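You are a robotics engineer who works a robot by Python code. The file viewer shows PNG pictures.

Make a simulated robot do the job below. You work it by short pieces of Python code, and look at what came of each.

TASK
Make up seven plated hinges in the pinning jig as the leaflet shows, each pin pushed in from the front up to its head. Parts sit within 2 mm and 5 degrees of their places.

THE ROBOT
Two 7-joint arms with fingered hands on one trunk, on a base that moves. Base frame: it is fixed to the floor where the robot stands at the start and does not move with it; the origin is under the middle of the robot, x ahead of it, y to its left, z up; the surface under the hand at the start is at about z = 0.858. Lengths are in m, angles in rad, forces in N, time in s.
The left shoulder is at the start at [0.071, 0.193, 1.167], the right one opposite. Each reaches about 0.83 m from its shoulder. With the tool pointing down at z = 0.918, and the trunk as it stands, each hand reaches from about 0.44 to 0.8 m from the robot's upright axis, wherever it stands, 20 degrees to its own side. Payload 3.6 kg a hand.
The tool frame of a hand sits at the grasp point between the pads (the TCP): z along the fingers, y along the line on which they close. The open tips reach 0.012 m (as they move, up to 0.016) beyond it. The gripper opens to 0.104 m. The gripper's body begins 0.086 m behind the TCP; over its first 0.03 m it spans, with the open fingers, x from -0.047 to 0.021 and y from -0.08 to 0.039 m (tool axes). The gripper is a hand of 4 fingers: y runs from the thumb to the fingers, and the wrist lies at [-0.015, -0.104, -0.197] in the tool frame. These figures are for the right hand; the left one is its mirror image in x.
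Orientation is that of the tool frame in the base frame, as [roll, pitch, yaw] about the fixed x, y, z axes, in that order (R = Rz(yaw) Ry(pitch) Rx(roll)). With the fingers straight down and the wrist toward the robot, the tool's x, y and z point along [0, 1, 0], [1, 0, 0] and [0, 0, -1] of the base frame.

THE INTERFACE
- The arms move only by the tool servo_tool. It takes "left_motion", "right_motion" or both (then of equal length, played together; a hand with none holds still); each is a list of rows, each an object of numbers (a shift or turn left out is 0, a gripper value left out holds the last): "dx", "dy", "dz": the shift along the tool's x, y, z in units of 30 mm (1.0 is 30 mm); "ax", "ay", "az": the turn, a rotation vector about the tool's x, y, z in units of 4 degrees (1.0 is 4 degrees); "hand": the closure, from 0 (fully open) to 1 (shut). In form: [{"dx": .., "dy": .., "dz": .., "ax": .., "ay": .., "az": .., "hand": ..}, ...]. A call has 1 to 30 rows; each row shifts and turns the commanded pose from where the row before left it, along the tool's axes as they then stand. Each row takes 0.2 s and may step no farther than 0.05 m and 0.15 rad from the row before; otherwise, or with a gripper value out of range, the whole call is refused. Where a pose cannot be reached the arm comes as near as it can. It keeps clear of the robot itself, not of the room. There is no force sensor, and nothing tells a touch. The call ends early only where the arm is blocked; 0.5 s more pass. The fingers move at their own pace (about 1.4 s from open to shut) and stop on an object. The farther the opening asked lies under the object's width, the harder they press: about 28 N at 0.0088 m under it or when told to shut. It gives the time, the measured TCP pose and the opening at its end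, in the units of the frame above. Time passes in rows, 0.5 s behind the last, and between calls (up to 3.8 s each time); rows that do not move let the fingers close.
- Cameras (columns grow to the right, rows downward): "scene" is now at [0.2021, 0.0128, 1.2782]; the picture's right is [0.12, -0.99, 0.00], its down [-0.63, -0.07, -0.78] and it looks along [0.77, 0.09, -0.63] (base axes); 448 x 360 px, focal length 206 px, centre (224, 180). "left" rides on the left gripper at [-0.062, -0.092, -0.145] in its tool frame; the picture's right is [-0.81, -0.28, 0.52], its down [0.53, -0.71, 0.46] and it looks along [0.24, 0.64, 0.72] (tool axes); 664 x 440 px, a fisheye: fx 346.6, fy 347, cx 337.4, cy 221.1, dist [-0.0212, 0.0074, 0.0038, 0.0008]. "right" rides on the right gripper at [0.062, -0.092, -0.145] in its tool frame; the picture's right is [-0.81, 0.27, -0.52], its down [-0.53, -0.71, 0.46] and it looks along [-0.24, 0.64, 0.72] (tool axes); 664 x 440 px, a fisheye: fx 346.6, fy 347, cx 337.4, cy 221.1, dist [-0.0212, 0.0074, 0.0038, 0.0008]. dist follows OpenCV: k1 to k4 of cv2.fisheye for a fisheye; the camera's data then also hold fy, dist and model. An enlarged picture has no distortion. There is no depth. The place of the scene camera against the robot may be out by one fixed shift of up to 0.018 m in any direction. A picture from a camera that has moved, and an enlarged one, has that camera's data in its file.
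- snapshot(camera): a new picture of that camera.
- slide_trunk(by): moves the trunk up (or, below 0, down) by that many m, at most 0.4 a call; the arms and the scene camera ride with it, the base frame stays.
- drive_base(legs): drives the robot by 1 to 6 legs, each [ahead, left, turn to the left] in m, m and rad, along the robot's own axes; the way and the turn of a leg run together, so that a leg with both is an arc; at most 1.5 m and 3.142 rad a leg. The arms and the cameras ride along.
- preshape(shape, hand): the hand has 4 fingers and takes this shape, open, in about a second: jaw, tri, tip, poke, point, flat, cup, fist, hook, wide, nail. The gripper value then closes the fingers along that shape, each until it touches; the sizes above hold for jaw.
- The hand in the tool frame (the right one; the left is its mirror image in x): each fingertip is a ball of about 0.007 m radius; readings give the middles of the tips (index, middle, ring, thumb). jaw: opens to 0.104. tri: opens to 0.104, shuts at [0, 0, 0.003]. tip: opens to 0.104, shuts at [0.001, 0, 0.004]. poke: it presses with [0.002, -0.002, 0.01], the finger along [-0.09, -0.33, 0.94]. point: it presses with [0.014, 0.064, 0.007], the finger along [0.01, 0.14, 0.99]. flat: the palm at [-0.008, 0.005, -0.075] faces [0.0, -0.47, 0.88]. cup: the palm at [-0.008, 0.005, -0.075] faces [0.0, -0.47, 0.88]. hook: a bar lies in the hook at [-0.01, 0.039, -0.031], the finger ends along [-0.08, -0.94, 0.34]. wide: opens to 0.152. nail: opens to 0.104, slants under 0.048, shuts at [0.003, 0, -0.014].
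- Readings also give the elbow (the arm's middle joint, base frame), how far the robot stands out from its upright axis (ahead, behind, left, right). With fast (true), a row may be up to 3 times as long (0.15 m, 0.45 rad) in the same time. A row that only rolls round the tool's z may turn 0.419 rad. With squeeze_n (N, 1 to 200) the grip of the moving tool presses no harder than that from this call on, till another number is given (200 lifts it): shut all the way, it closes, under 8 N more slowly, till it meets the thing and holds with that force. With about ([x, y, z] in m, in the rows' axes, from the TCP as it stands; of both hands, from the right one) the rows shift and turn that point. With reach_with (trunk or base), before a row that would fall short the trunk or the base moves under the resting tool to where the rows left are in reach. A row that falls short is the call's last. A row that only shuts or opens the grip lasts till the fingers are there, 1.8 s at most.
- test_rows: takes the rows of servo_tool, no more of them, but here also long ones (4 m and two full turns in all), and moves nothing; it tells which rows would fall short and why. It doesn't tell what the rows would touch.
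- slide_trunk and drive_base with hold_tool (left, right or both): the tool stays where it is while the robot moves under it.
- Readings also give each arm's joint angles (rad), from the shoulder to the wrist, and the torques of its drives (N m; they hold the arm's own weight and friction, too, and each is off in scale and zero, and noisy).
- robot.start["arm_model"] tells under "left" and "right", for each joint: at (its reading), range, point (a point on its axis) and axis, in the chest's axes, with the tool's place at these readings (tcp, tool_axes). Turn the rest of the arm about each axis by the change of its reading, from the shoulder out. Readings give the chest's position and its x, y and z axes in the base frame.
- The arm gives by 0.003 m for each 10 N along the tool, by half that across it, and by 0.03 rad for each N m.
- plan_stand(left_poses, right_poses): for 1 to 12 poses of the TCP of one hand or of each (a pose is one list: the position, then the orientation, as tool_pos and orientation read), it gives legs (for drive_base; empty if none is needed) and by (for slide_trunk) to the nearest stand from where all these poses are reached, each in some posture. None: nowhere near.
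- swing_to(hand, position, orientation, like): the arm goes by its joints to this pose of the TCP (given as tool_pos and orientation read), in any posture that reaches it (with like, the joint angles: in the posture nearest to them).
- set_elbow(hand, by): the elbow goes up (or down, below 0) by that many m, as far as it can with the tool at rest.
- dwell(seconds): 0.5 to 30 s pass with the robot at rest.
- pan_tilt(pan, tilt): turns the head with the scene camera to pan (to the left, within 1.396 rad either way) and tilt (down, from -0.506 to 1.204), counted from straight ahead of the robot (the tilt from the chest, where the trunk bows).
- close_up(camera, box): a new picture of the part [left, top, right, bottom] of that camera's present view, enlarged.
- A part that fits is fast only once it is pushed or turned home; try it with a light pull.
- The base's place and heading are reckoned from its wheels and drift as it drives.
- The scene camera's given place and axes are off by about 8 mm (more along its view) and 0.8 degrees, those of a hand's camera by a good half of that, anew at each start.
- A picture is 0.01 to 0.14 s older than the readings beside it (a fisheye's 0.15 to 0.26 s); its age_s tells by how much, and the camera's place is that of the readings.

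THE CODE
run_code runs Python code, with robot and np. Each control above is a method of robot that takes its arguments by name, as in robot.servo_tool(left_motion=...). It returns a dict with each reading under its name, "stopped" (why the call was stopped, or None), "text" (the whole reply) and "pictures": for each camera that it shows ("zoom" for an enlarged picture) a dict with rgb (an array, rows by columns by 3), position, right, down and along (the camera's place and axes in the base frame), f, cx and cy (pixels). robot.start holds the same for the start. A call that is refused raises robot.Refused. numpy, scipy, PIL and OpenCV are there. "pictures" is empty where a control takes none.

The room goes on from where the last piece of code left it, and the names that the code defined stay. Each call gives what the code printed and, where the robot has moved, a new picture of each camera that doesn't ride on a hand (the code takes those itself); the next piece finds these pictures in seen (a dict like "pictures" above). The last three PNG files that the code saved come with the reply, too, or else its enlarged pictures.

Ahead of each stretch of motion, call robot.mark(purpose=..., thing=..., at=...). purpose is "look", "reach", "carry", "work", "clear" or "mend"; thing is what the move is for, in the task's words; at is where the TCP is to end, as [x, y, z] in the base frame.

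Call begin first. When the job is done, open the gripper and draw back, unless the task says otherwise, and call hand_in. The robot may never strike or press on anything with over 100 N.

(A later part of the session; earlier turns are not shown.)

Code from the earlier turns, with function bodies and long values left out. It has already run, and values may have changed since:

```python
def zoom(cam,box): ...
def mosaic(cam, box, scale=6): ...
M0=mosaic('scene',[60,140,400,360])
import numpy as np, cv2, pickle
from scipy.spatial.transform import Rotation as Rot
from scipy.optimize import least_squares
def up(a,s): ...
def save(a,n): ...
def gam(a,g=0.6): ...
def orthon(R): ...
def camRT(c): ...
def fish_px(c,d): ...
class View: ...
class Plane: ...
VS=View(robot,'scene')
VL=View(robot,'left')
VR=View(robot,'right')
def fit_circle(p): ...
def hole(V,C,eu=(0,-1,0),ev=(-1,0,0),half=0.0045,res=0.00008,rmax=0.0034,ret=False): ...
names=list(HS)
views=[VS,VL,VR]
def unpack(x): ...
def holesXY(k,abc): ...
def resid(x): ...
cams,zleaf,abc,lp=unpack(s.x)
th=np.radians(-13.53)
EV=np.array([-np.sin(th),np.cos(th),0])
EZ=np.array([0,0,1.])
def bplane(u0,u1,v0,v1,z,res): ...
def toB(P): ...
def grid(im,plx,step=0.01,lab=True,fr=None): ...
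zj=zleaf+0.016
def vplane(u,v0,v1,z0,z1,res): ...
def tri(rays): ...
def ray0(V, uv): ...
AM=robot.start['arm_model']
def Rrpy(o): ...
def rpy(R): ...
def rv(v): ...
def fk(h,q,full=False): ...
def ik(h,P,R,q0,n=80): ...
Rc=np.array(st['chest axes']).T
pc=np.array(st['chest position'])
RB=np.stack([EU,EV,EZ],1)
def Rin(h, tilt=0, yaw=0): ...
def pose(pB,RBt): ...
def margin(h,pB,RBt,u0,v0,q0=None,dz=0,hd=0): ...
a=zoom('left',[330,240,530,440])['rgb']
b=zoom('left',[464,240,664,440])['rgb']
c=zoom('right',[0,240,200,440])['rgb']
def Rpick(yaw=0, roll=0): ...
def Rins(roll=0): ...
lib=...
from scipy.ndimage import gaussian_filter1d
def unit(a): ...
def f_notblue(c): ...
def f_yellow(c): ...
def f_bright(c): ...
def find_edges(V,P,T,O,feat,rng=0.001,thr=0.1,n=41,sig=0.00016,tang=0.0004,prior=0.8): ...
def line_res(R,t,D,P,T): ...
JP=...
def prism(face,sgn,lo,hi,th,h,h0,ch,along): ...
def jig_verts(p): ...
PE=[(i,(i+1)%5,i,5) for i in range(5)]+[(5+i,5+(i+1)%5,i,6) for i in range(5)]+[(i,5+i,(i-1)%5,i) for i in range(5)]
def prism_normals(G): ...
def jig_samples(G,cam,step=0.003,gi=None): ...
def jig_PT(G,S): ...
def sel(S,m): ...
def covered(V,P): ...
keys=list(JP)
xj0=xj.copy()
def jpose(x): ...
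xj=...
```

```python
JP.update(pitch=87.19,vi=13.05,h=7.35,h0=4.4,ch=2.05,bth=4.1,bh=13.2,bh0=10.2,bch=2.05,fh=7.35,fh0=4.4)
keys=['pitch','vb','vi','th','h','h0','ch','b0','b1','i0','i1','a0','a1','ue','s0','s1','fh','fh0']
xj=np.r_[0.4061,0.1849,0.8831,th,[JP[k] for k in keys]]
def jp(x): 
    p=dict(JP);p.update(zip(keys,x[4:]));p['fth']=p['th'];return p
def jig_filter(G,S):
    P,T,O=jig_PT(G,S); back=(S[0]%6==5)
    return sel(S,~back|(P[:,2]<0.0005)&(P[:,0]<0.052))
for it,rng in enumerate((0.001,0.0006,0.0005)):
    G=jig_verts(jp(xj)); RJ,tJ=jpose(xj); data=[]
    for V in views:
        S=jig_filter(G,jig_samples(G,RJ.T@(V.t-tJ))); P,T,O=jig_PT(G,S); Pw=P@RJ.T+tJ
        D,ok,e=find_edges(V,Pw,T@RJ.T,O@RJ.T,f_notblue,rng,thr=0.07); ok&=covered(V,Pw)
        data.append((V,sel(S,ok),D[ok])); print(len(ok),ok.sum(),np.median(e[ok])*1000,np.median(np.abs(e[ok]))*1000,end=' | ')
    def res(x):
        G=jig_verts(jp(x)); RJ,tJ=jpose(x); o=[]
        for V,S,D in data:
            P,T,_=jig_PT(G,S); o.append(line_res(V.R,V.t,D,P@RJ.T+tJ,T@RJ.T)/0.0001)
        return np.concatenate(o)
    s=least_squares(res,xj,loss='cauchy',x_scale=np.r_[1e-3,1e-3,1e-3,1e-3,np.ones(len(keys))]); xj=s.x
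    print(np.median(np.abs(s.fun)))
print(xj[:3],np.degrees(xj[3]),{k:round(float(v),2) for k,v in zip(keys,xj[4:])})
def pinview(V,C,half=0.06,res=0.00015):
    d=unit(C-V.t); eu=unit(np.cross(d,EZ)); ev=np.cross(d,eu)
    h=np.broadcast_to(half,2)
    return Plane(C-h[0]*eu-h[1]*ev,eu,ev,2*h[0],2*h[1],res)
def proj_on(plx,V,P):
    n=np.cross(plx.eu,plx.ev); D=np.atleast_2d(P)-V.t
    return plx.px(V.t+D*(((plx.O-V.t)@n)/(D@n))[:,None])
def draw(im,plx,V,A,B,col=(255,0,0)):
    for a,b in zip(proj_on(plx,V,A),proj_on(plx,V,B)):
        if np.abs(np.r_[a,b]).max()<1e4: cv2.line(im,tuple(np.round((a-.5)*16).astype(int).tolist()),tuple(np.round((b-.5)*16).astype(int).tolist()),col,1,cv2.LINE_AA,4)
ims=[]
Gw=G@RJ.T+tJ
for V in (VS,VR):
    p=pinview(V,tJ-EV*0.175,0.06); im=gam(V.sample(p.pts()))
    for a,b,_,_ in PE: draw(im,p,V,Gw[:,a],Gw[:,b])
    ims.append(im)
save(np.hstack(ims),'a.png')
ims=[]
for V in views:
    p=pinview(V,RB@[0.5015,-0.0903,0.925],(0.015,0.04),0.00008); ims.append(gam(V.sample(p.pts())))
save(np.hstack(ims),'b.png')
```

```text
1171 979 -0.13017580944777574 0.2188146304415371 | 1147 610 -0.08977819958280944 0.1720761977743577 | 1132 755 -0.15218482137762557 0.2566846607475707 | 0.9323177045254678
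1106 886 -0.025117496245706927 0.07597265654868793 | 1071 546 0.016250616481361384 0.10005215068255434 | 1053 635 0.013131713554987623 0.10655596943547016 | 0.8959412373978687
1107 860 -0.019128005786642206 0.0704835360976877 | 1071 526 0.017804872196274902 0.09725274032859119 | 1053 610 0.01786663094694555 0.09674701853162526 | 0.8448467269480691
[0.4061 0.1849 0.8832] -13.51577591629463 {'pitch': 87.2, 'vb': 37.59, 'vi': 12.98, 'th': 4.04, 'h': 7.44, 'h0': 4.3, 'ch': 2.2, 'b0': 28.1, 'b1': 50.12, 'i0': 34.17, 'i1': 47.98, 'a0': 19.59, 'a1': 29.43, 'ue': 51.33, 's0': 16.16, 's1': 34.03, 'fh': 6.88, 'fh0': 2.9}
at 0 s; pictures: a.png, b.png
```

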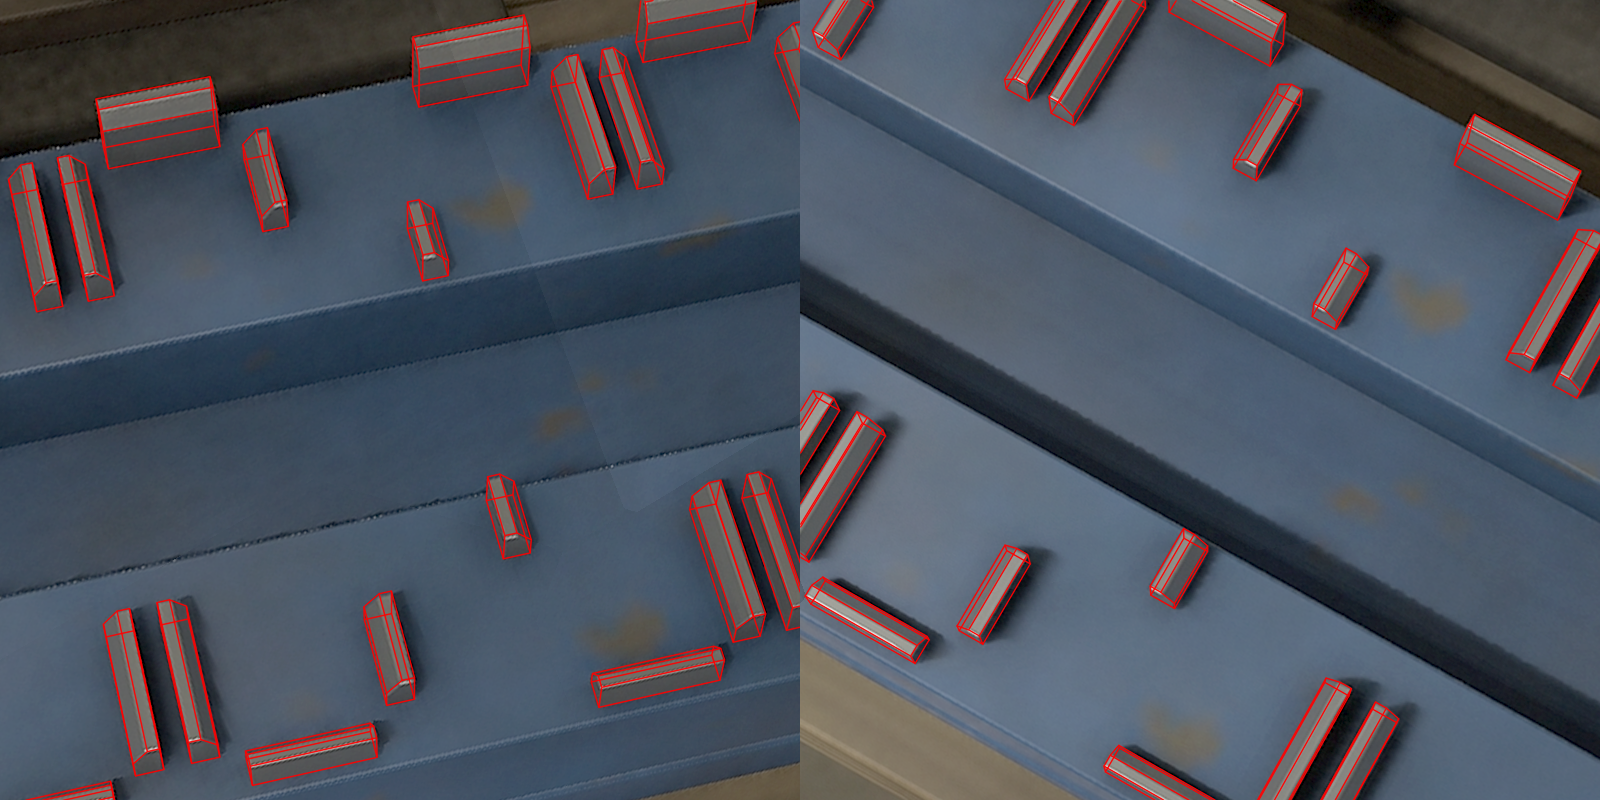

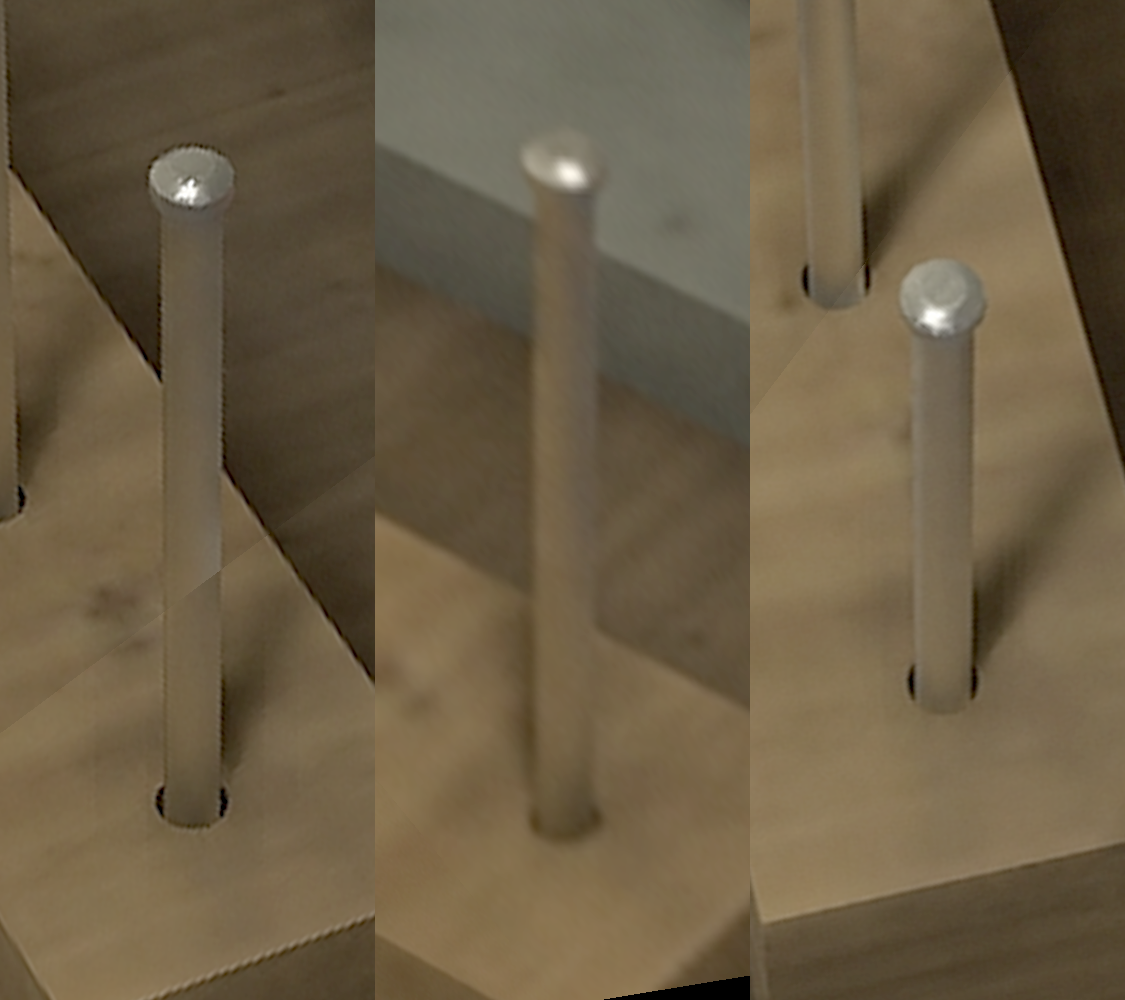

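```python
JP=jp(xj); GJ=jig_verts(JP); RJ0,tJ0=jpose(xj)
lib=r'''
LP=dict(L=50.9,W=37.4,wi=13.3,t=1.1,R=3.85,k0=9.9,k1=10.7,k2=30.5,k3=31.3,ha=41.13,hb=14.04,hy0=28.4,hy1=22.4,hr=1.95)
def leaf_holes(kind,p=None):
    p=p or LP; s=-1 if kind=='A' else 1
    return np.array([[p['ha'],s*p['hy0'],p['t']],[p['hb'],s*p['hy1'],p['t']],[-p['hb'],s*p['hy1'],p['t']],[-p['ha'],s*p['hy0'],p['t']]])/1000
def leaf_knuckles(kind,p):
    return [(-p['L'],-p['k3']),(-p['k0'],p['k0']),(p['k3'],p['L'])] if kind=='A' else [(-p['k2'],-p['k1']),(p['k1'],p['k2'])]
def leaf_samples(kind,cam,p=None):
    """edge samples of a leaf in its own frame (origin under the middle of the knuckle axis); cam in that frame"""
    p=p or LP; s=-1 if kind=='A' else 1; P=[];T=[];O=[];G=[]
    def seg(a,b,o,n,g):
        a=np.array(a,float);b=np.array(b,float)
        for k in range(n): P.append(a+(b-a)*(k+0.5)/n);T.append(unit(b-a));O.append(o);G.append(g)
    L,W,wi,t,R=p['L'],p['W'],p['wi'],p['t'],p['R']
    seg([-L+1,s*W,t],[L-1,s*W,t],[0,s,0],30,0)
    ks=leaf_knuckles(kind,p)
    for e in(-1,1): seg([e*L,s*(W-1),t],[e*L,s*(wi+1),t],[e,0,0],9,1)
    gaps=[(ks[0][1],ks[1][0]),(ks[1][1],ks[2][0])] if kind=='A' else [(-L,ks[0][0]),(ks[0][1],ks[1][0]),(ks[1][1],L)]
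    for a,b in gaps: seg([a+1.5,s*wi,t],[b-1.5,s*wi,t],[0,-s,0],6,2)
    c=np.array(cam)*1000-[0,0,R]; dd=np.hypot(c[1],c[2]); a0=np.arctan2(c[2],c[1]); da=np.arccos(R/dd)
    an=a0+s*da; n=np.array([0,np.cos(an),np.sin(an)])
    for a,b in ks:
        seg([a,s*(wi-1),t],[a,s*7,t],[-1,0,0],2,3); seg([b,s*(wi-1),t],[b,s*7,t],[1,0,0],2,3)
        seg(np.array([a+2,0,R])+R*n,np.array([b-2,0,R])+R*n,n,6,4)
    for h in leaf_holes(kind,p)*1000:
        for a in np.arange(12)*np.pi/6:
            e=np.array([np.cos(a),np.sin(a),0]);P.append(h+p['hr']*e);T.append([-e[1],e[0],0]);O.append(-e);G.append(5)
    return np.array(P)/1000,np.array(T,float),np.array(O,float),np.array(G)
'''
open('lib5.py','w').write(lib); exec(lib)
lk=['L','W','wi','R','k0','k1','k2','k3','ha','hb','hy1','hr']
xl=np.r_[zleaf-0.0006,[LP[k] for k in lk],np.concatenate([np.r_[l[:2]+rv([0,0,l[2]])[:2,1]*0.0254*(1 if n[0]=='A' else -1),l[2]] for n,l in zip(names,lp)])]
def lpar(x): p=dict(LP);p.update(zip(lk,x[1:1+len(lk)]));return p
def lpose(x,i): a=x[1+len(lk)+3*i:][:3]; return rv([0,0,a[2]]),np.array([a[0],a[1],x[0]])
for rng in (0.001,0.0005):
    data=[]
    for V in views:
        for i,n in enumerate(names):
            R,t=lpose(xl,i); cam=R.T@(V.t-t); P,T,O,Gp=leaf_samples(n[0],cam,lpar(xl)); Pw=P@R.T+t
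            D,ok,e=find_edges(V,Pw,T@R.T,O@R.T,f_yellow,rng,thr=0.12); ok&=covered(V,Pw)
            if ok.mean()>0.5: data.append((V,i,cam,ok,D[ok],Gp[ok]))
    def res(x):
        o=[];p=lpar(x)
        for V,i,cam,ok,D,_ in data:
            R,t=lpose(x,i);P,T,O,_=leaf_samples(names[i][0],cam,p)
            r=line_res(V.R,V.t,D,P[ok]@R.T+t,T[ok]@R.T); sg=np.sign((np.cross(P[ok]-cam,T[ok])*O[ok]).sum(1)); o.append(r*sg/0.0001)
        return np.concatenate(o)
    s=least_squares(res,xl,loss='cauchy',x_scale=np.r_[1e-3,np.ones(len(lk)),np.full(42,1e-3)],max_nfev=8); xl=s.x
    print(len(data),np.median(np.abs(s.fun)))
print(xl[0],{k:round(float(v),2) for k,v in lpar(xl).items()})
gg=np.concatenate([d[5] for d in data]); vv=np.concatenate([np.full(len(d[5]),views.index(d[0])) for d in data])
for v in range(3): print([ (round(np.median(s.fun[(gg==g)&(vv==v)]),1),round(np.median(np.abs(s.fun[(gg==g)&(vv==v)])),1)) for g in range(6)])
for i,n in enumerate(names):
    R,t=lpose(xl,i); print(n,RJ0.T@(t-tJ0),np.degrees(rpy(RJ0.T@R)[2]).round(2))
```

```text
41 0.5935526691824107
41 0.5542032156096293
0.8669277093446481 {'L': 50.97, 'W': 37.27, 'wi': 13.5, 't': 1.1, 'R': 3.83, 'k0': 9.69, 'k1': 10.76, 'k2': 30.1, 'k3': 31.66, 'ha': 41.13, 'hb': 14.04, 'hy0': 28.4, 'hy1': 22.38, 'hr': 1.82}
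[(np.float64(0.0), np.float64(0.6)), (np.float64(0.2), np.float64(0.6)), (np.float64(-0.1), np.float64(0.6)), (np.float64(0.1), np.float64(0.6)), (np.float64(-0.2), np.float64(0.6)), (np.float64(-0.4), np.float64(0.8))]
[(np.float64(0.1), np.float64(0.3)), (np.float64(-0.0), np.float64(0.4)), (np.float64(0.2), np.float64(0.6)), (np.float64(0.2), np.float64(0.6)), (np.float64(0.1), np.float64(0.7)), (np.float64(0.9), np.float64(1.0))]
[(np.float64(-0.2), np.float64(0.5)), (np.float64(-0.1), np.float64(0.3)), (np.float64(0.0), np.float64(0.5)), (np.float64(-0.1), np.float64(0.3)), (np.float64(0.3), np.float64(0.6)), (np.float64(-0.1), np.float64(0.5))]
B1 [ 0.2808  0.258  -0.0163] -0.01
B2 [ 0.2809  0.186  -0.0163] 0.02
B3 [ 0.2809  0.1138 -0.0163] -0.0
B4 [ 0.2809  0.0416 -0.0163] -0.0
B5 [ 0.281  -0.0305 -0.0163] 0.02
B6 [ 0.281  -0.1027 -0.0163] -0.01
B7 [ 0.281  -0.1749 -0.0163] -0.01
A1 [ 0.1462  0.2784 -0.0163] 0.39
A2 [ 0.1456  0.205  -0.0163] 0.05
A3 [ 0.1455  0.1485 -0.0163] -0.01
A4 [ 0.1548  0.0641 -0.0163] -3.63
A5 [ 0.1455  0.0042 -0.0163] -0.02
A6 [ 0.1481 -0.0632 -0.0163] 2.03
A7 [ 0.1471 -0.1474 -0.0163] 0.83
at 0 s; pictures: none, as the robot has not moved
```

```python
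LP=lpar(xl)
LEAF={}
for i,n in enumerate(names):
    R,t=lpose(xl,i); LEAF[n]=(RJ0.T@R,RJ0.T@(t-tJ0))
PINS=[RJ0.T@(RB@np.array([0.5013+0.0401*k,-0.0904,0.9595])-tJ0) for k in range(7)]
print(PINS)
tgt=RB@[0.055,0.325,0]; hd=xj[3]
leg=rv([0,0,-hd/2])@tgt/np.sinc(hd/2/np.pi)
robot.mark(purpose='reach',thing='stand in front of the pinning jig',at=list(map(float,tgt+rv([0,0,hd])@[0.3807,-0.1786,1.1855])))
r=robot.drive_base(legs=[[float(leg[0]),float(leg[1]),float(hd)]]); print(r['text'],tgt)
r=robot.pan_tilt(pan=-0.3,tilt=1.03); print(r['head pan, tilt'],{k:v for k,v in r['pictures']['scene'].items() if k!='rgb'} if r['pictures'] else None)
```

```text
[array([ 0.0951, -0.2754,  0.0763]), array([ 0.1352, -0.2754,  0.0763]), array([ 0.1753, -0.2754,  0.0763]), array([ 0.2154, -0.2754,  0.0763]), array([ 0.2555, -0.2754,  0.0763]), array([ 0.2956, -0.2754,  0.0763]), array([ 0.3357, -0.2754,  0.0763])]
time_s: 3.5
left_tool_pos: [0.5683, 0.3831, 1.0993]
left_orientation: [-3.14, 0.0, 1.341]
left_grip_width: 0.1038
left_shape: jaw
left_fingertips: [[-0.0059, 0.0582, 0.0031], [0.0113, 0.0585, 0.0034], [0.0284, 0.0603, -0.0005], [0.0004, -0.0584, 0.0019]]
left_joint angles: [1.752, 0.909, -0.634, 2.4, 1.258, -2.011, 1.154]
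left_joint torques: [10.56, 1.69, 4.33, -1.03, -0.63, 0.31, 0.08]
left_elbow: [0.4904, 0.6541, 1.1276]
right_tool_pos: [0.4532, 0.0385, 1.1841]
right_orientation: [3.14, 0.001, 1.34]
right_grip_width: 0.1039
right_shape: jaw
right_fingertips: [[0.0055, 0.0576, 0.0033], [-0.0105, 0.059, 0.0045], [-0.0274, 0.06, 0.0005], [-0.0002, -0.0596, 0.002]]
right_joint angles: [2.234, 0.944, -0.826, 2.304, 1.595, -2.011, 1.262]
right_joint torques: [9.56, -1.21, 4.84, -2.3, -0.65, 0.43, 0.12]
right_elbow: [0.2834, -0.1841, 1.2201]
trunk travel left (down, up): [-0.4, 0.136]
robot x, y, heading: [0.1227, 0.2984, -0.228]
stands out: [0.49, 0.26, 0.502, 0.507]
chest position: [0.1747, 0.2877, 1.1765]
chest axes: [[0.8577, -0.201, -0.4732], [0.2285, 0.9735, 0.0005], [0.4606, -0.1086, 0.8809]]
head pan, tilt: [0.119, 0.681] [0.1295 0.3031 0.    ]
[-0.271, 1.005] None
at 5 s; pictures: scene
```

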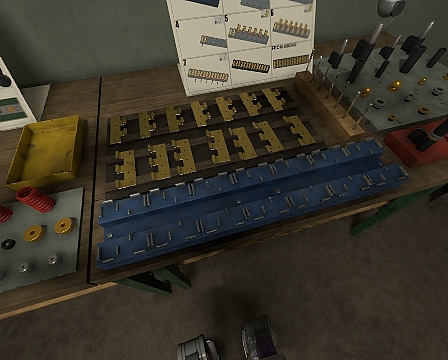

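```python
lib=r'''
def mount_of(V): return V.R0.T@V.R,V.R0.T@(V.t-V.t0)
def look(name,P=None,scale=6):
    """a view whose pose is given in the jig's frame"""
    V=View(robot,name); V.pix=1/1233. if name=='scene' else 1/1750.
    dR,dt=CAL[name]; Rb=V.R0@dR; tb=V.t0+V.R0@dt
    V.R=CAL['RJ'].T@Rb; V.t=CAL['RJ'].T@(tb-CAL['tJ'])/CAL['s']; V.Rk,V.tk=V.R.copy(),V.t.copy()
    if P is not None: V.cover(robot,P,scale)
    return V
def box_pts(u0,u1,v0,v1,zs=(0,),d=0.008):
    return np.array([[u,v,z] for u in np.arange(u0,u1+1e-6,d) for v in np.arange(v0,v1+1e-6,d) for z in zs])
def leaf_pts(R,t,kind):
    s=-1 if kind=='A' else 1
    return np.array([[u,s*v,0] for u in np.linspace(-.054,.054,12) for v in np.linspace(-.007,.04,6)])@R.T+t
def scene_edges(V,leaves,rng,jig=True,hide=()):
    out=[]
    if jig:
        vis=np.where(covered(V,GJ.mean(1)))[0]
        vis=[g for g in vis if g//12+1 not in hide]
        if len(vis):
            S=jig_filter(GJ,jig_samples(GJ,V.t,gi=vis)); P,T,O=jig_PT(GJ,S)
            D,ok,e=find_edges(V,P,T,O,f_notblue,rng,thr=0.07); ok&=covered(V,P); out.append((D[ok],P[ok],T[ok]))
    PP=[];TT=[];OO=[]
    for n in leaves:
        R,t=LEAF[n]; P,T,O,g=leaf_samples(n[0],R.T@(V.t-t)); m=(g<5)|(rng<0.0015)
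        PP.append(P[m]@R.T+t);TT.append(T[m]@R.T);OO.append(O[m]@R.T)
    if PP:
        P,T,O=map(np.vstack,(PP,TT,OO)); m=covered(V,P)
        if m.any():
            P,T,O=P[m],T[m],O[m]; D,ok,e=find_edges(V,P,T,O,f_yellow,rng,thr=0.15,n=41 if rng<0.0015 else 81); out.append((D[ok],P[ok],T[ok]))
    return [np.vstack(x) for x in zip(*out)]
def locate(V,leaves,rngs=(0.002,0.001,0.0005),prior=(0.003,0.0015),hide=(),jig=True,verbose=True):
    R0,t0=V.R.copy(),V.t.copy(); x=np.zeros(6)
    for rng in rngs:
        D,P,T=scene_edges(V,leaves,rng,jig=jig and (rng<=0.002 or not leaves),hide=hide)
        sg=max(0.00012,rng/5); w=np.ones(len(D))
        for k in range(4):
            f=lambda x:np.r_[w*line_res(rv(x[:3])@R0,t0+x[3:],D,P,T)/sg/2,x[:3]/prior[0],x[3:]/prior[1]]
            r=line_res(rv(x[:3])@R0,t0+x[3:],D,P,T); w=1/np.sqrt(1+(r/(sg*(2.5 if k==0 else 1)))**2)
            s=least_squares(f,x,x_scale=1e-3,method='lm'); x=s.x
        V.R=rv(x[:3])@R0; V.t=t0+x[3:]
    r=line_res(V.R,V.t,D,P,T); V.cov=np.linalg.inv(s.jac.T@s.jac); V.nin=int((np.abs(r)<0.0002).sum())
    if verbose: print(V.name,'n',len(r),'in',V.nin,'med %.3f'%(np.median(np.abs(r))*1000),'rot',(x[:3]*1000).round(1),'shift',(x[3:]*1000).round(2),'sd',(np.sqrt(np.diag(V.cov))[3:]*1000).round(2))
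    return V
def overlay(V,C,half=0.06,res=0.00015,leaves=(),jig=True,extra=None,g=0.6):
    p=pinview(V,np.array(C,float),half,res); im=gam(V.sample(p.pts()),g)
    if jig:
        Gs=GJ[np.linalg.norm(GJ.mean(1)-C,axis=1)<np.max(half)*2]
        if len(Gs):
            for a,b,_,_ in PE: draw(im,p,V,Gs[:,a],Gs[:,b])
    for kind,(R,t) in leaves:
        P,T,O,_=leaf_samples(kind,R.T@(V.t-t)); draw(im,p,V,(P-T*0.0004)@R.T+t,(P+T*0.0004)@R.T+t,(0,255,255))
    if extra is not None: draw(im,p,V,extra[0],extra[1],(0,255,0))
    return im
'''
open('lib6.py','w').write(lib); exec(lib)
CAL={V.name:mount_of(V) for V in views}; CAL.update(RJ=RJ0,tJ=tJ0,s=1.0)
LOG=[]
for V in views:
    V.R,V.t=RJ0.T@V.R,RJ0.T@(V.t-tJ0); locate(V,names,(0.0006,0.0005)); LOG.append((0,V))
ALL=np.vstack([box_pts(-0.056,0.056,-0.305,0.305),box_pts(0.09,0.335,-0.19,0.30,(-0.016,))])
W1=[look(n,ALL) for n in('scene','left','right')]
for V in W1:
    locate(V,names,(0.006,0.004,0.002,0.001,0.0005),prior=(0.02,0.01)); LOG.append((1,V))
save(np.hstack([overlay(V,[0.08,0.1,0],0.12,0.0004,[(n[0],LEAF[n]) for n in names]) for V in W1]),'a.png')
```

```text
scene n 2701 in 2419 med 0.066 rot [-0.   0.2 -0. ] shift [0.05 0.02 0.07] sd [0.04 0.05 0.05]
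left n 2207 in 1924 med 0.063 rot [ 0.1  0.3 -0.1] shift [ 0.05 -0.02  0.13] sd [0.06 0.06 0.06]
right n 2289 in 2056 med 0.050 rot [ 0.2 -0.5  0.1] shift [-0.18 -0.07 -0.27] sd [0.07 0.06 0.08]
scene n 2775 in 2502 med 0.069 rot [ 1.4 -1.1 -6.2] shift [6.48 6.32 0.95] sd [0.04 0.05 0.05]
left n 1896 in 1524 med 0.088 rot [-0.5  0.1 -5.6] shift [7.01 2.56 0.04] sd [0.08 0.06 0.08]
right n 2375 in 2217 med 0.053 rot [ 2.1 -1.3 -4.1] shift [ 4.22  3.   -0.36] sd [0.08 0.07 0.06]
at 5 s; pictures: a.png
```

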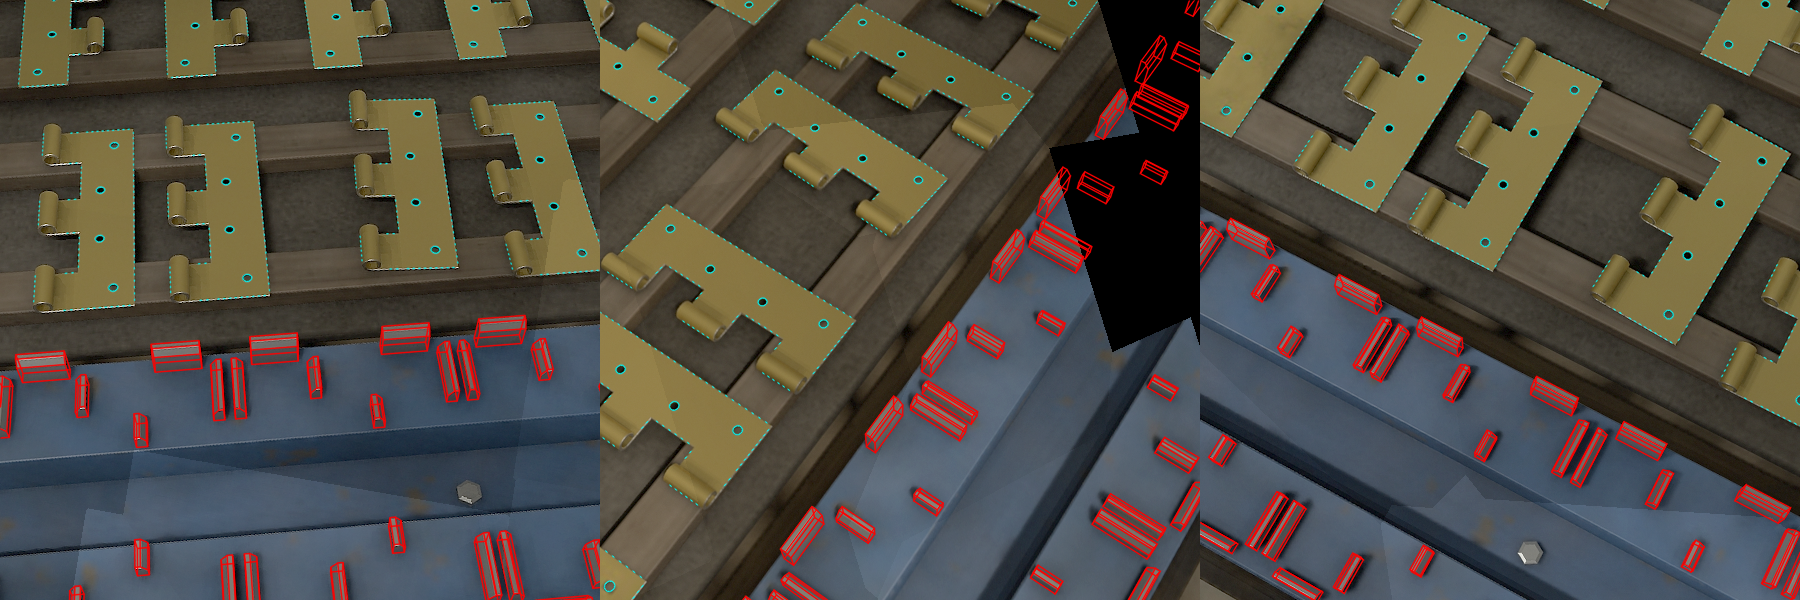

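```python
print(W1[2].read.keys())
r=robot.test_rows(right_motion=[{'dx':0.0}]); print(r['text'])
r1=robot.close_up(camera='right',box=[0,0,110,110]); print(r1.keys())
for st_,V in LOG:
    print(st_,V.name,V.t0,rpy(V.R0),V.t,rpy(V.R))
```

```text
dict_keys(['stopped', 'text', 'taken'])
every row is in reach
right fingertips at the last pose, as now bent (base frame): [[0.512, 0.032, 1.183], [0.509, 0.015, 1.182], [0.505, -0.002, 1.186], [0.396, 0.053, 1.184]]
dict_keys(['stopped', 'text', '1.10 times; it has an f, cx and cy of its own', 'pictures'])
0 scene [0.2021 0.0128 1.2782] [-2.2523 -0.     -1.4515] [-0.2134 -0.1232  0.3858] [-2.2485  0.0055 -1.2232]
0 left [0.3236 0.1206 1.243 ] [-2.5798  0.5442 -1.8977] [-0.1221  0.0068  0.3585] [-2.5928  0.5463 -1.6653]
0 right [ 0.2889 -0.1161  1.3303] [-2.5802 -0.543  -1.243 ] [-0.0958 -0.2293  0.4497] [-2.5748 -0.5416 -1.0089]
1 scene [0.2913 0.2379 1.2468] [-2.5757 -0.     -2.0719] [-0.1744  0.1237  0.3558] [-2.5711  0.0044 -1.8511]
1 left [0.4659 0.3442 1.243 ] [-2.58    0.5456 -2.1284] [-0.0293  0.2606  0.3584] [-2.5926  0.5471 -1.9013]
1 right [0.379  0.1213 1.3298] [-2.5805 -0.5447 -1.4748] [-0.0591  0.0251  0.4491] [-2.5734 -0.5416 -1.2457]
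at 5 s; pictures: scene, 161_zoom.png
```

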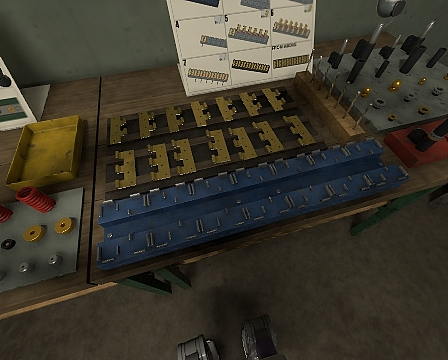

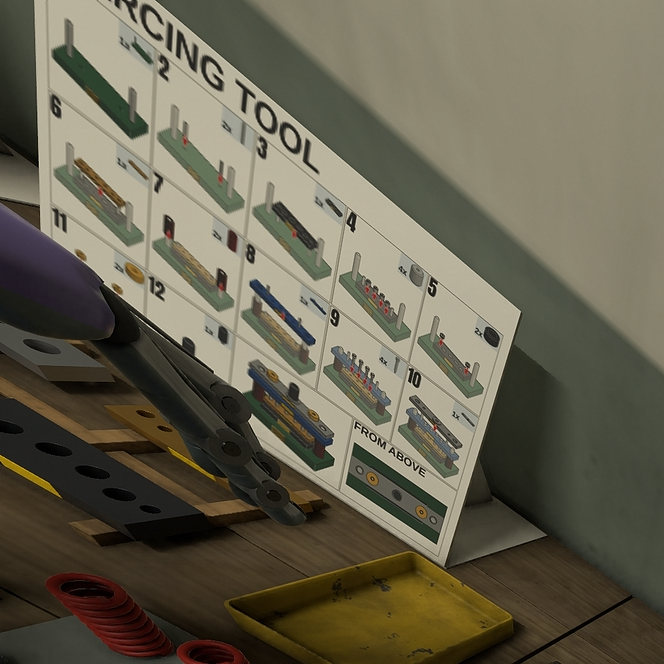

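```python
lib=r'''
RD={}
def keep(r):
    if 'right_tool_pos' in r: RD.update({k:v for k,v in r.items() if k!='pictures'})
    if r.get('stopped'): print('STOPPED:',r['stopped'])
    return r
def toolB(h): return Rrpy(RD[h+'_orientation']),np.array(RD[h+'_tool_pos'],float)
def B2J(R,p): return CAL['RJ'].T@R,CAL['RJ'].T@(p-CAL['tJ'])/CAL['s']
def J2B(p): return CAL['RJ']@(np.array(p,float)*CAL['s'])+CAL['tJ']
def toolJ(h='right'): return B2J(*toolB(h))
def mark(purpose,thing,p): robot.mark(purpose=purpose,thing=thing,at=[round(float(x),4) for x in J2B(p)])
def rows_of(start,poses,hands=None):
    R,p=start; out=[]
    for i,(R2,p2) in enumerate(poses):
        d=R.T@(p2-p)*CAL['s']/0.03; a=Rot.from_matrix(R.T@R2).as_rotvec()/np.radians(4)
        row=dict(zip(('dx','dy','dz','ax','ay','az'),map(float,np.r_[d,a])))
        if hands is not None and hands[i] is not None: row['hand']=float(np.clip(hands[i],0,1))
        out.append(row); R,p=R2,p2
    return out
def path(start,way,step=0.04,turn=0.13,n=None,round_=0.02,ease=0.35):
    """smooth way through the poses, corners rounded, eased at both ends"""
    W=[start]+list(way); P=[];Q=[]
    for (Ra,pa),(Rb,pb) in zip(W[:-1],W[1:]):
        a=Rot.from_matrix(Ra.T@Rb).as_rotvec(); m=max(2,int(max(np.linalg.norm(pb-pa),np.linalg.norm(a)*step/turn)/0.001))
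        for f in np.arange(m)/m: P.append(pa+(pb-pa)*f);Q.append(Ra@rv(a*f))
    P.append(W[-1][1]);Q.append(W[-1][0]); P=np.array(P); Q=np.array(Q); N=len(P)
    if round_>0 and len(W)>2:
        k=min(int(round_/0.001),N-1); ker=np.hanning(2*k+1);ker/=ker.sum()
        def sm(X):
            X=X.reshape(N,-1); E=np.vstack([2*X[0]-X[k:0:-1],X,2*X[-1]-X[-2:-k-2:-1]])
            return np.stack([np.convolve(E[:,j],ker,'valid') for j in range(X.shape[1])],1)
        P=sm(P);Q=sm(Q).reshape(N,3,3)
    if n is None: n=max(1,int(np.ceil(N*0.001/step*(1+ease*0.5))))
    t=np.arange(1,n+1)/n; f=(1-ease)*t+ease*(3*t**2-2*t**3); out=[]
    for x in f*(N-1):
        i=min(int(x),N-2); w=x-i; out.append((orthon(Q[i]*(1-w)+Q[i+1]*w),P[i]*(1-w)+P[i+1]*w))
    out[-1]=W[-1]
    return out
def hand_of(w): return 1-w/0.104
def brief():
    R,p=toolJ(); print('t',RD['time_s'],'tcpJ',(p*1000).round(1),'rpy',np.degrees(rpy(R)).round(1),'w',RD['right_grip_width'],'q',RD['right_joint angles']); print(' tips',RD['right_fingertips'])
'''
open('lib7.py','w').write(lib); exec(lib)
RD.update({'left_tool_pos':[0.5683,0.3831,1.0993],'left_orientation':[-3.14,0.0,1.341],'right_tool_pos':[0.4532,0.0385,1.1841],'right_orientation':[3.14,0.001,1.34]})
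def fit_stand(Vs):
    R0,t0=CAL['RJ'],CAL['tJ']
    def f(x):
        R=rv([0,0,x[3]])@R0;t=t0+x[:3];o=[]
        for V in Vs:
            dR,dt=CAL[V.name]; w=0.3 if V.name=='scene' else 1
            o+=list(w*(R@V.t*CAL['s']+t-V.t0-V.R0@dt)/0.0005)+list(w*Rot.from_matrix(R@V.R@(V.R0@dR).T).as_rotvec()/0.0015)
        return o
    s=least_squares(f,np.zeros(4),x_scale=1e-3); CAL['RJ']=rv([0,0,s.x[3]])@R0;CAL['tJ']=t0+s.x[:3]; print(s.x,np.round(s.fun,1))
fit_stand(W1)
print(toolJ('left'),toolJ('right'))
Rdef=np.array([[0,1,0],[1,0,0],[0,0,-1.]]).T
CM=orthon(np.array([[-0.81,-0.28,0.52],[0.53,-0.71,0.46],[0.24,0.64,0.72]]).T)
for yaw,tilt,p in ((-55,40,[0.009,0.495,0.137]),(-65,40,[-0.02,0.47,0.137]),(-70,30,[-0.03,0.47,0.12])):
    R=rv([0,0,np.radians(yaw)])@rv([0,-np.radians(tilt),0])@Rdef; c=np.array(p)+R@[-0.062,-0.092,-0.145]
    Pq=np.array([[0.05,0.3,0],[-0.15,0.26,0],[0.05,-0.26,0],[-0.15,-0.26,0],[0.28,0.26,0],[0.28,-0.17,0],[0.1,-0.275,0.07]])
    print(c,fish_px(W1[1].base,(Pq-c)@R@CM).round(0).tolist())
    print(robot.test_rows(left_motion=rows_of(toolJ('left'),path(toolJ('left'),[(R,np.array(p))])))['text'])
```

```text
[-0.0053 -0.0014  0.0001  0.0057] [ 0.9  1.4  0.6  0.2 -0.3 -0.1  1.2 -0.8  0.3 -0.3  0.2  0.1 -1.5  0.4 -0.5  1.2 -1.2  1.1]
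(array([[-0.0004,  1.    , -0.0016],
       [ 1.    ,  0.0004, -0.    ],
       [ 0.    , -0.0016, -1.    ]]), array([0.0635, 0.3227, 0.216 ])) (array([[ 0.0006,  1.    ,  0.0016],
       [ 1.    , -0.0006, -0.001 ],
       [-0.001 ,  0.0016, -1.    ]]), array([ 0.0301, -0.039 ,  0.3008]))
[-0.1357  0.5935  0.1889] [[485.0, 272.0], [653.0, 198.0], [535.0, 126.0], [604.0, 92.0], [368.0, 285.0], [453.0, 175.0], [505.0, 109.0]]
every row is in reach
left fingertips at the last pose, as now bent (base frame): [[0.568, 0.518, 1.056], [0.584, 0.523, 1.056], [0.599, 0.531, 1.06], [0.54, 0.604, 0.981]]
[-0.1454  0.5921  0.1889] [[432.0, 304.0], [596.0, 221.0], [481.0, 157.0], [549.0, 121.0], [317.0, 321.0], [400.0, 209.0], [451.0, 141.0]]
left hand would fall short: row 4 (row 4: joint 4 at its end (1 is at the shoulder); short by 0.017 m and 0.122 rad; another posture of the arm reaches the last pose; with reach_with the robot looks for a place from which the rows are in reach)
left fingertips at the last pose, as now bent (base frame): [[0.526, 0.499, 1.056], [0.543, 0.501, 1.056], [0.559, 0.506, 1.059], [0.513, 0.589, 0.981]]
[-0.1403  0.5918  0.1996] [[389.0, 274.0], [548.0, 188.0], [426.0, 124.0], [494.0, 87.0], [274.0, 297.0], [347.0, 178.0], [396.0, 109.0]]
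every row is in reach
left fingertips at the last pose, as now bent (base frame): [[0.513, 0.496, 1.03], [0.53, 0.497, 1.03], [0.546, 0.5, 1.034], [0.507, 0.598, 0.972]]
at 5 s; pictures: scene
```

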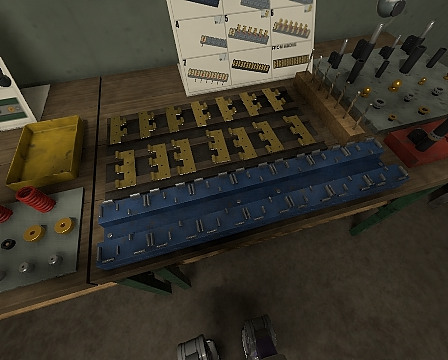

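```python
R,t=LEAF['A1']; gA=np.array([0,-(LP['W']-LP['R'])/2000,0.0])
pg=t+R@gA; tgt=(R@Rin('right'),pg+[0,0,0.045])
mark('reach','first three-knuckle leaf',tgt[1])
r=keep(robot.preshape(shape='tip',hand='right')); brief()
Lp=(rv([0,0,np.radians(-61)])@rv([0,-np.radians(38),0])@Rdef,np.array([0.012,0.485,0.14]))
pr=path(toolJ(),[(rv([0,0,-0.3])@tgt[0],tgt[1]+[0,-0.04,0.06]),tgt],round_=0.06); n=len(pr)
pl_=path(toolJ('left'),[Lp],n=n-3); pl_+=[pl_[-1]]*3
rr=rows_of(toolJ(),pr,list(np.linspace(0.05,hand_of(0.054),n))); rl=rows_of(toolJ('left'),pl_)
x=robot.test_rows(left_motion=rl,right_motion=rr); print(n,x['text'])
if 'every row is in reach' in x['text']:
    r=keep(robot.servo_tool(left_motion=rl,right_motion=rr)); print(r['text']); brief(); print(tgt[1], r['pictures'].keys())
```

```text
t 5.6 tcpJ [ 29.6 -38.2 301.6] rpy [179.9   0.1  90. ] w 0.1033 q [2.234, 0.944, -0.826, 2.304, 1.595, -2.011, 1.262]
 tips [[0.0012, 0.0578, 0.0029], [-0.0083, -0.0039, -0.045], [-0.0253, -0.0063, -0.0515], [-0.0002, -0.0596, 0.002]]
15 every row is in reach
left fingertips at the last pose, as now bent (base frame): [[0.562, 0.505, 1.057], [0.579, 0.508, 1.056], [0.595, 0.514, 1.06], [0.543, 0.596, 0.985]]
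right fingertips at the last pose, as now bent (base frame): [[0.648, 0.362, 0.91], [0.644, 0.299, 0.958], [0.659, 0.293, 0.964], [0.623, 0.247, 0.911]]
time_s: 9.1
left_tool_pos: [0.5554, 0.5517, 1.0251]
left_orientation: [2.476, 0.001, 0.274]
left_grip_width: 0.1038
left_shape: jaw
left_fingertips: [[-0.0059, 0.0582, 0.0031], [0.0113, 0.0585, 0.0034], [0.0284, 0.0603, -0.0005], [0.0004, -0.0584, 0.0019]]
left_joint angles: [2.135, 1.922, -1.773, 1.899, 2.847, -1.066, -1.571]
left_joint torques: [1.77, -0.48, 6.8, 0.97, 0.97, 0.13, 0.04]
left_elbow: [0.2285, 0.7861, 1.1509]
right_tool_pos: [0.6361, 0.3051, 0.9113]
right_orientation: [-3.141, -0.005, 2.919]
right_grip_width: 0.0541
right_shape: tip
right_fingertips: [[-0.0001, 0.0336, 0.0047], [-0.0081, -0.0045, -0.0472], [-0.0247, -0.0077, -0.056], [-0.0004, -0.0347, 0.0031]]
right_joint angles: [1.758, 0.215, -1.295, 1.424, 1.524, -1.14, -0.476]
right_joint torques: [16.06, -1.19, 7.71, 2.21, 0.11, 0.76, 0.1]
right_elbow: [0.433, -0.0096, 1.0767]
left joints allow a turn about the tool's z of: [2.269, -1.92]
right joints allow a turn about the tool's z of: [2.793, -1.047]
trunk travel left (down, up): [-0.4, 0.136]
robot x, y, heading: [0.1229, 0.2987, -0.228]
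stands out: [0.563, 0.26, 0.598, 0.301]
chest position: [0.1772, 0.2885, 1.1729]
chest axes: [[0.8553, -0.2008, -0.4776], [0.2286, 0.9735, 0.0], [0.4649, -0.1091, 0.8786]]
head pan, tilt: [-0.271, 1.005]
t 9.1 tcpJ [147.3 262.3  28. ] rpy [-180.    -0.3 -179.6] w 0.0541 q [1.758, 0.215, -1.295, 1.424, 1.524, -1.14, -0.476]
 tips [[-0.0001, 0.0336, 0.0047], [-0.0081, -0.0045, -0.0472], [-0.0247, -0.0077, -0.056], [-0.0004, -0.0347, 0.0031]]
[0.1463 0.2617 0.0287] dict_keys([])
at 9 s; pictures: scene
```

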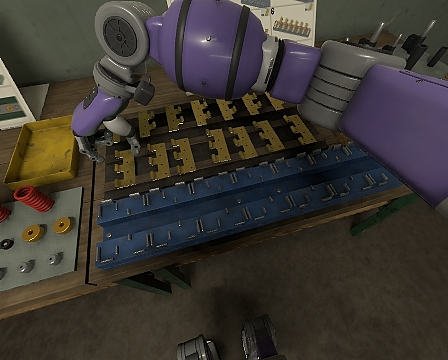

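```python
Rt,pt=toolJ()
near=np.vstack([box_pts(0.09,0.335,0.12,0.31,(-0.016,)),box_pts(-0.056,0.056,0.13,0.305),box_pts(-0.015,0.015,-0.045,0.045,(-0.015,0,0.015))+pt])
W2=[look('scene',np.vstack([near,box_pts(-0.056,0.056,-0.1,0.305)])),look('left',np.vstack([near,ALL])),look('right',near)]
save(np.hstack([gam(W2[1].base['rgb']),gam(W2[2].base['rgb'])]),'a.png')
for V in W2:
    locate(V,names,(0.005,0.003,0.002,0.001,0.0005),prior=(0.02,0.01)); LOG.append((1,V)); V.rd=dict(RD)
save(np.hstack([overlay(V,pt+[0,0,-0.02],0.06,0.00018,[(n[0],LEAF[n]) for n in names]) for V in W2]),'b.png')
```

```text
scene n 1747 in 1556 med 0.075 rot [ 1.2 -0.6 -0.5] shift [1.2  2.99 1.3 ] sd [0.05 0.08 0.07]
left n 1361 in 1155 med 0.071 rot [-1.   1.7 -0.8] shift [ 4.87 -0.15 -0.16] sd [0.08 0.07 0.07]
right n 490 in 429 med 0.083 rot [ -2.7  -3.1 -12.7] shift [-4.11 -2.71  1.88] sd [0.11 0.2  0.08]
at 9 s; pictures: a.png
```

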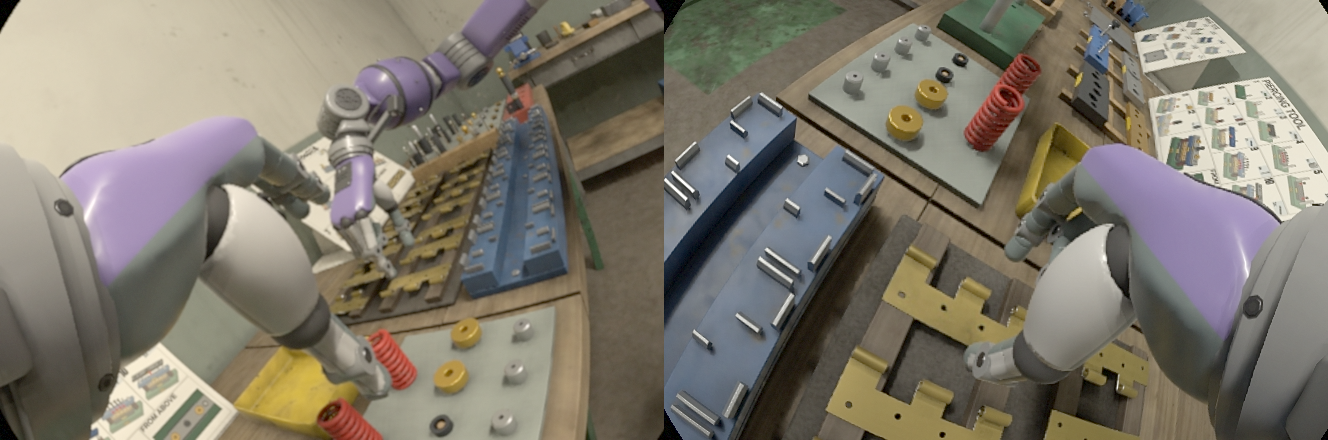

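View /workdir/runs/start0/b.png

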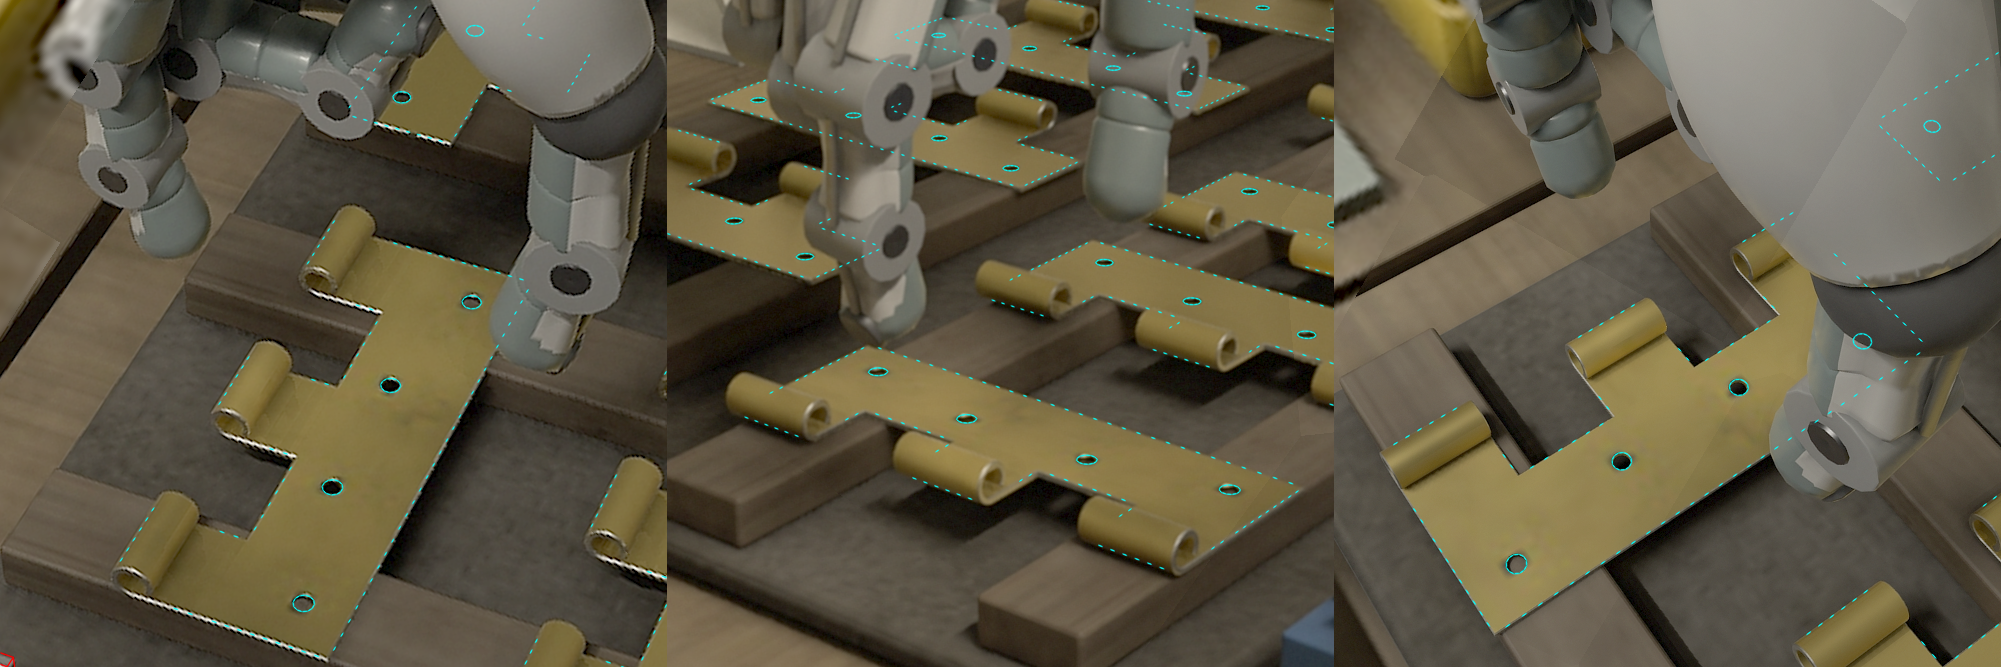

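```python
lib=r'''
STAND={0:(RJ0,tJ0),1:(CAL['RJ'],CAL['tJ'])}
def calibrate(cur,verbose=True):
    ids=sorted(set(s for s,_ in LOG)); nm=['scene','left','right']
    def un(x):
        M={n:(rv(x[6*i:6*i+3]),x[6*i+3:6*i+6]) for i,n in enumerate(nm)}
        S={s:(rv([x[20],x[21],0])@rv([0,0,rpy(STAND[s][0])[2]+x[22+3*j+2]]),np.r_[STAND[s][1][:2]+x[22+3*j:22+3*j+2],0.885+x[19]]) for j,s in enumerate(ids)}
        return M,S,1+x[18]
    def f(x):
        M,S,sc=un(x); o=[]
        for s,V in LOG:
            dR,dt=M[V.name]; R,t=S[s]; w=0.4 if V.name=='scene' else 1
            o+=list(w*(R@V.t*sc+t-V.t0-V.R0@dt)/0.0006)+list(w*Rot.from_matrix(R@V.R@(V.R0@dR).T).as_rotvec()/0.0015)
        for i in range(3): o+=list(x[6*i:6*i+3]/0.01)+list(x[6*i+3:6*i+6]/(0.009 if i==0 else 0.004))
        return np.r_[o,x[20:22]/0.0005]
    s=least_squares(f,np.zeros(22+3*len(ids)),x_scale=1e-3); M,S,sc=un(s.x)
    CAL.update(M); STAND.update(S); CAL['RJ'],CAL['tJ']=S[cur]; CAL['s']=sc
    sd=np.sqrt(np.diag(np.linalg.inv(s.jac.T@s.jac)))
    if verbose: print('scale',sc,sd[18],'tJ',CAL['tJ'],'mount',(s.x[:18].reshape(3,6)*1000).round(1).tolist(),'sd right',(sd[12:18]*1000).round(1),'rms',np.sqrt(np.mean(s.fun**2)))
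    return s
def circle(C,V,r,n=36):
    d=unit(C-V.t);a=unit(np.cross(d,EZ));b=np.cross(d,a);t=np.linspace(0,2*np.pi,n+1)
    P=C+r*(np.cos(t)[:,None]*a+np.sin(t)[:,None]*b); return P[:-1:2],P[1::2]
'''
open('lib8.py','w').write(lib); exec(lib)
s=calibrate(1); print(s.fun[:54].reshape(-1,6).round(1))
Rt,pt=toolJ(); V=W2[2]
print('cam in tool (given)',toolB('right')[0].T@(V.t0-toolB('right')[1]),'(seen)',Rt.T@(V.t-pt),pt)
tips=np.array(RD['right_fingertips'])@Rt.T/CAL['s']+pt
save(np.vstack([np.hstack([overlay(V,c,0.016,0.00006,jig=False,extra=circle(c,V,0.007)) for V in W2]) for c in tips[[0,3]]]),'a.png')
```

```text
scale 1.0038091695943099 0.0022433893251473792 tJ [0.435  0.0854 0.8853] mount [[3.5, -1.4, 5.0, -6.2, 4.4, 2.6], [-14.2, -2.7, -0.2, -2.7, 2.3, -2.3], [4.5, -1.7, 0.3, 1.9, -7.2, -3.3]] sd right [1.3 1.2 1.5 1.2 0.9 1.2] rms 1.0207263123070438
[[ 0.9 -0.8 -0.3  0.2  0.1 -0.5]
 [-0.2  0.3  0.2 -0.1  0.2 -1.1]
 [-0.1  0.  -0.3  0.2 -0.4  1.2]
 [-0.2  0.5  0.2 -0.  -0.2  0.2]
 [ 0.6 -0.9 -0.  -0.6  0.3  0.9]
 [-0.2 -0.7 -0.5  1.2 -1.3  4.2]
 [ 0.   0.7  0.3 -0.  -0.   0.2]
 [ 0.4  0.6 -0.5 -0.1 -0.4  0.8]
 [-0.7  0.5  1.1 -1.7 -1.3 -5.4]]
cam in tool (given) [ 0.0618 -0.0916 -0.1456] (seen) [ 0.0651 -0.0876 -0.1524] [0.1468 0.2578 0.026 ]
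at 9 s; pictures: a.png
```

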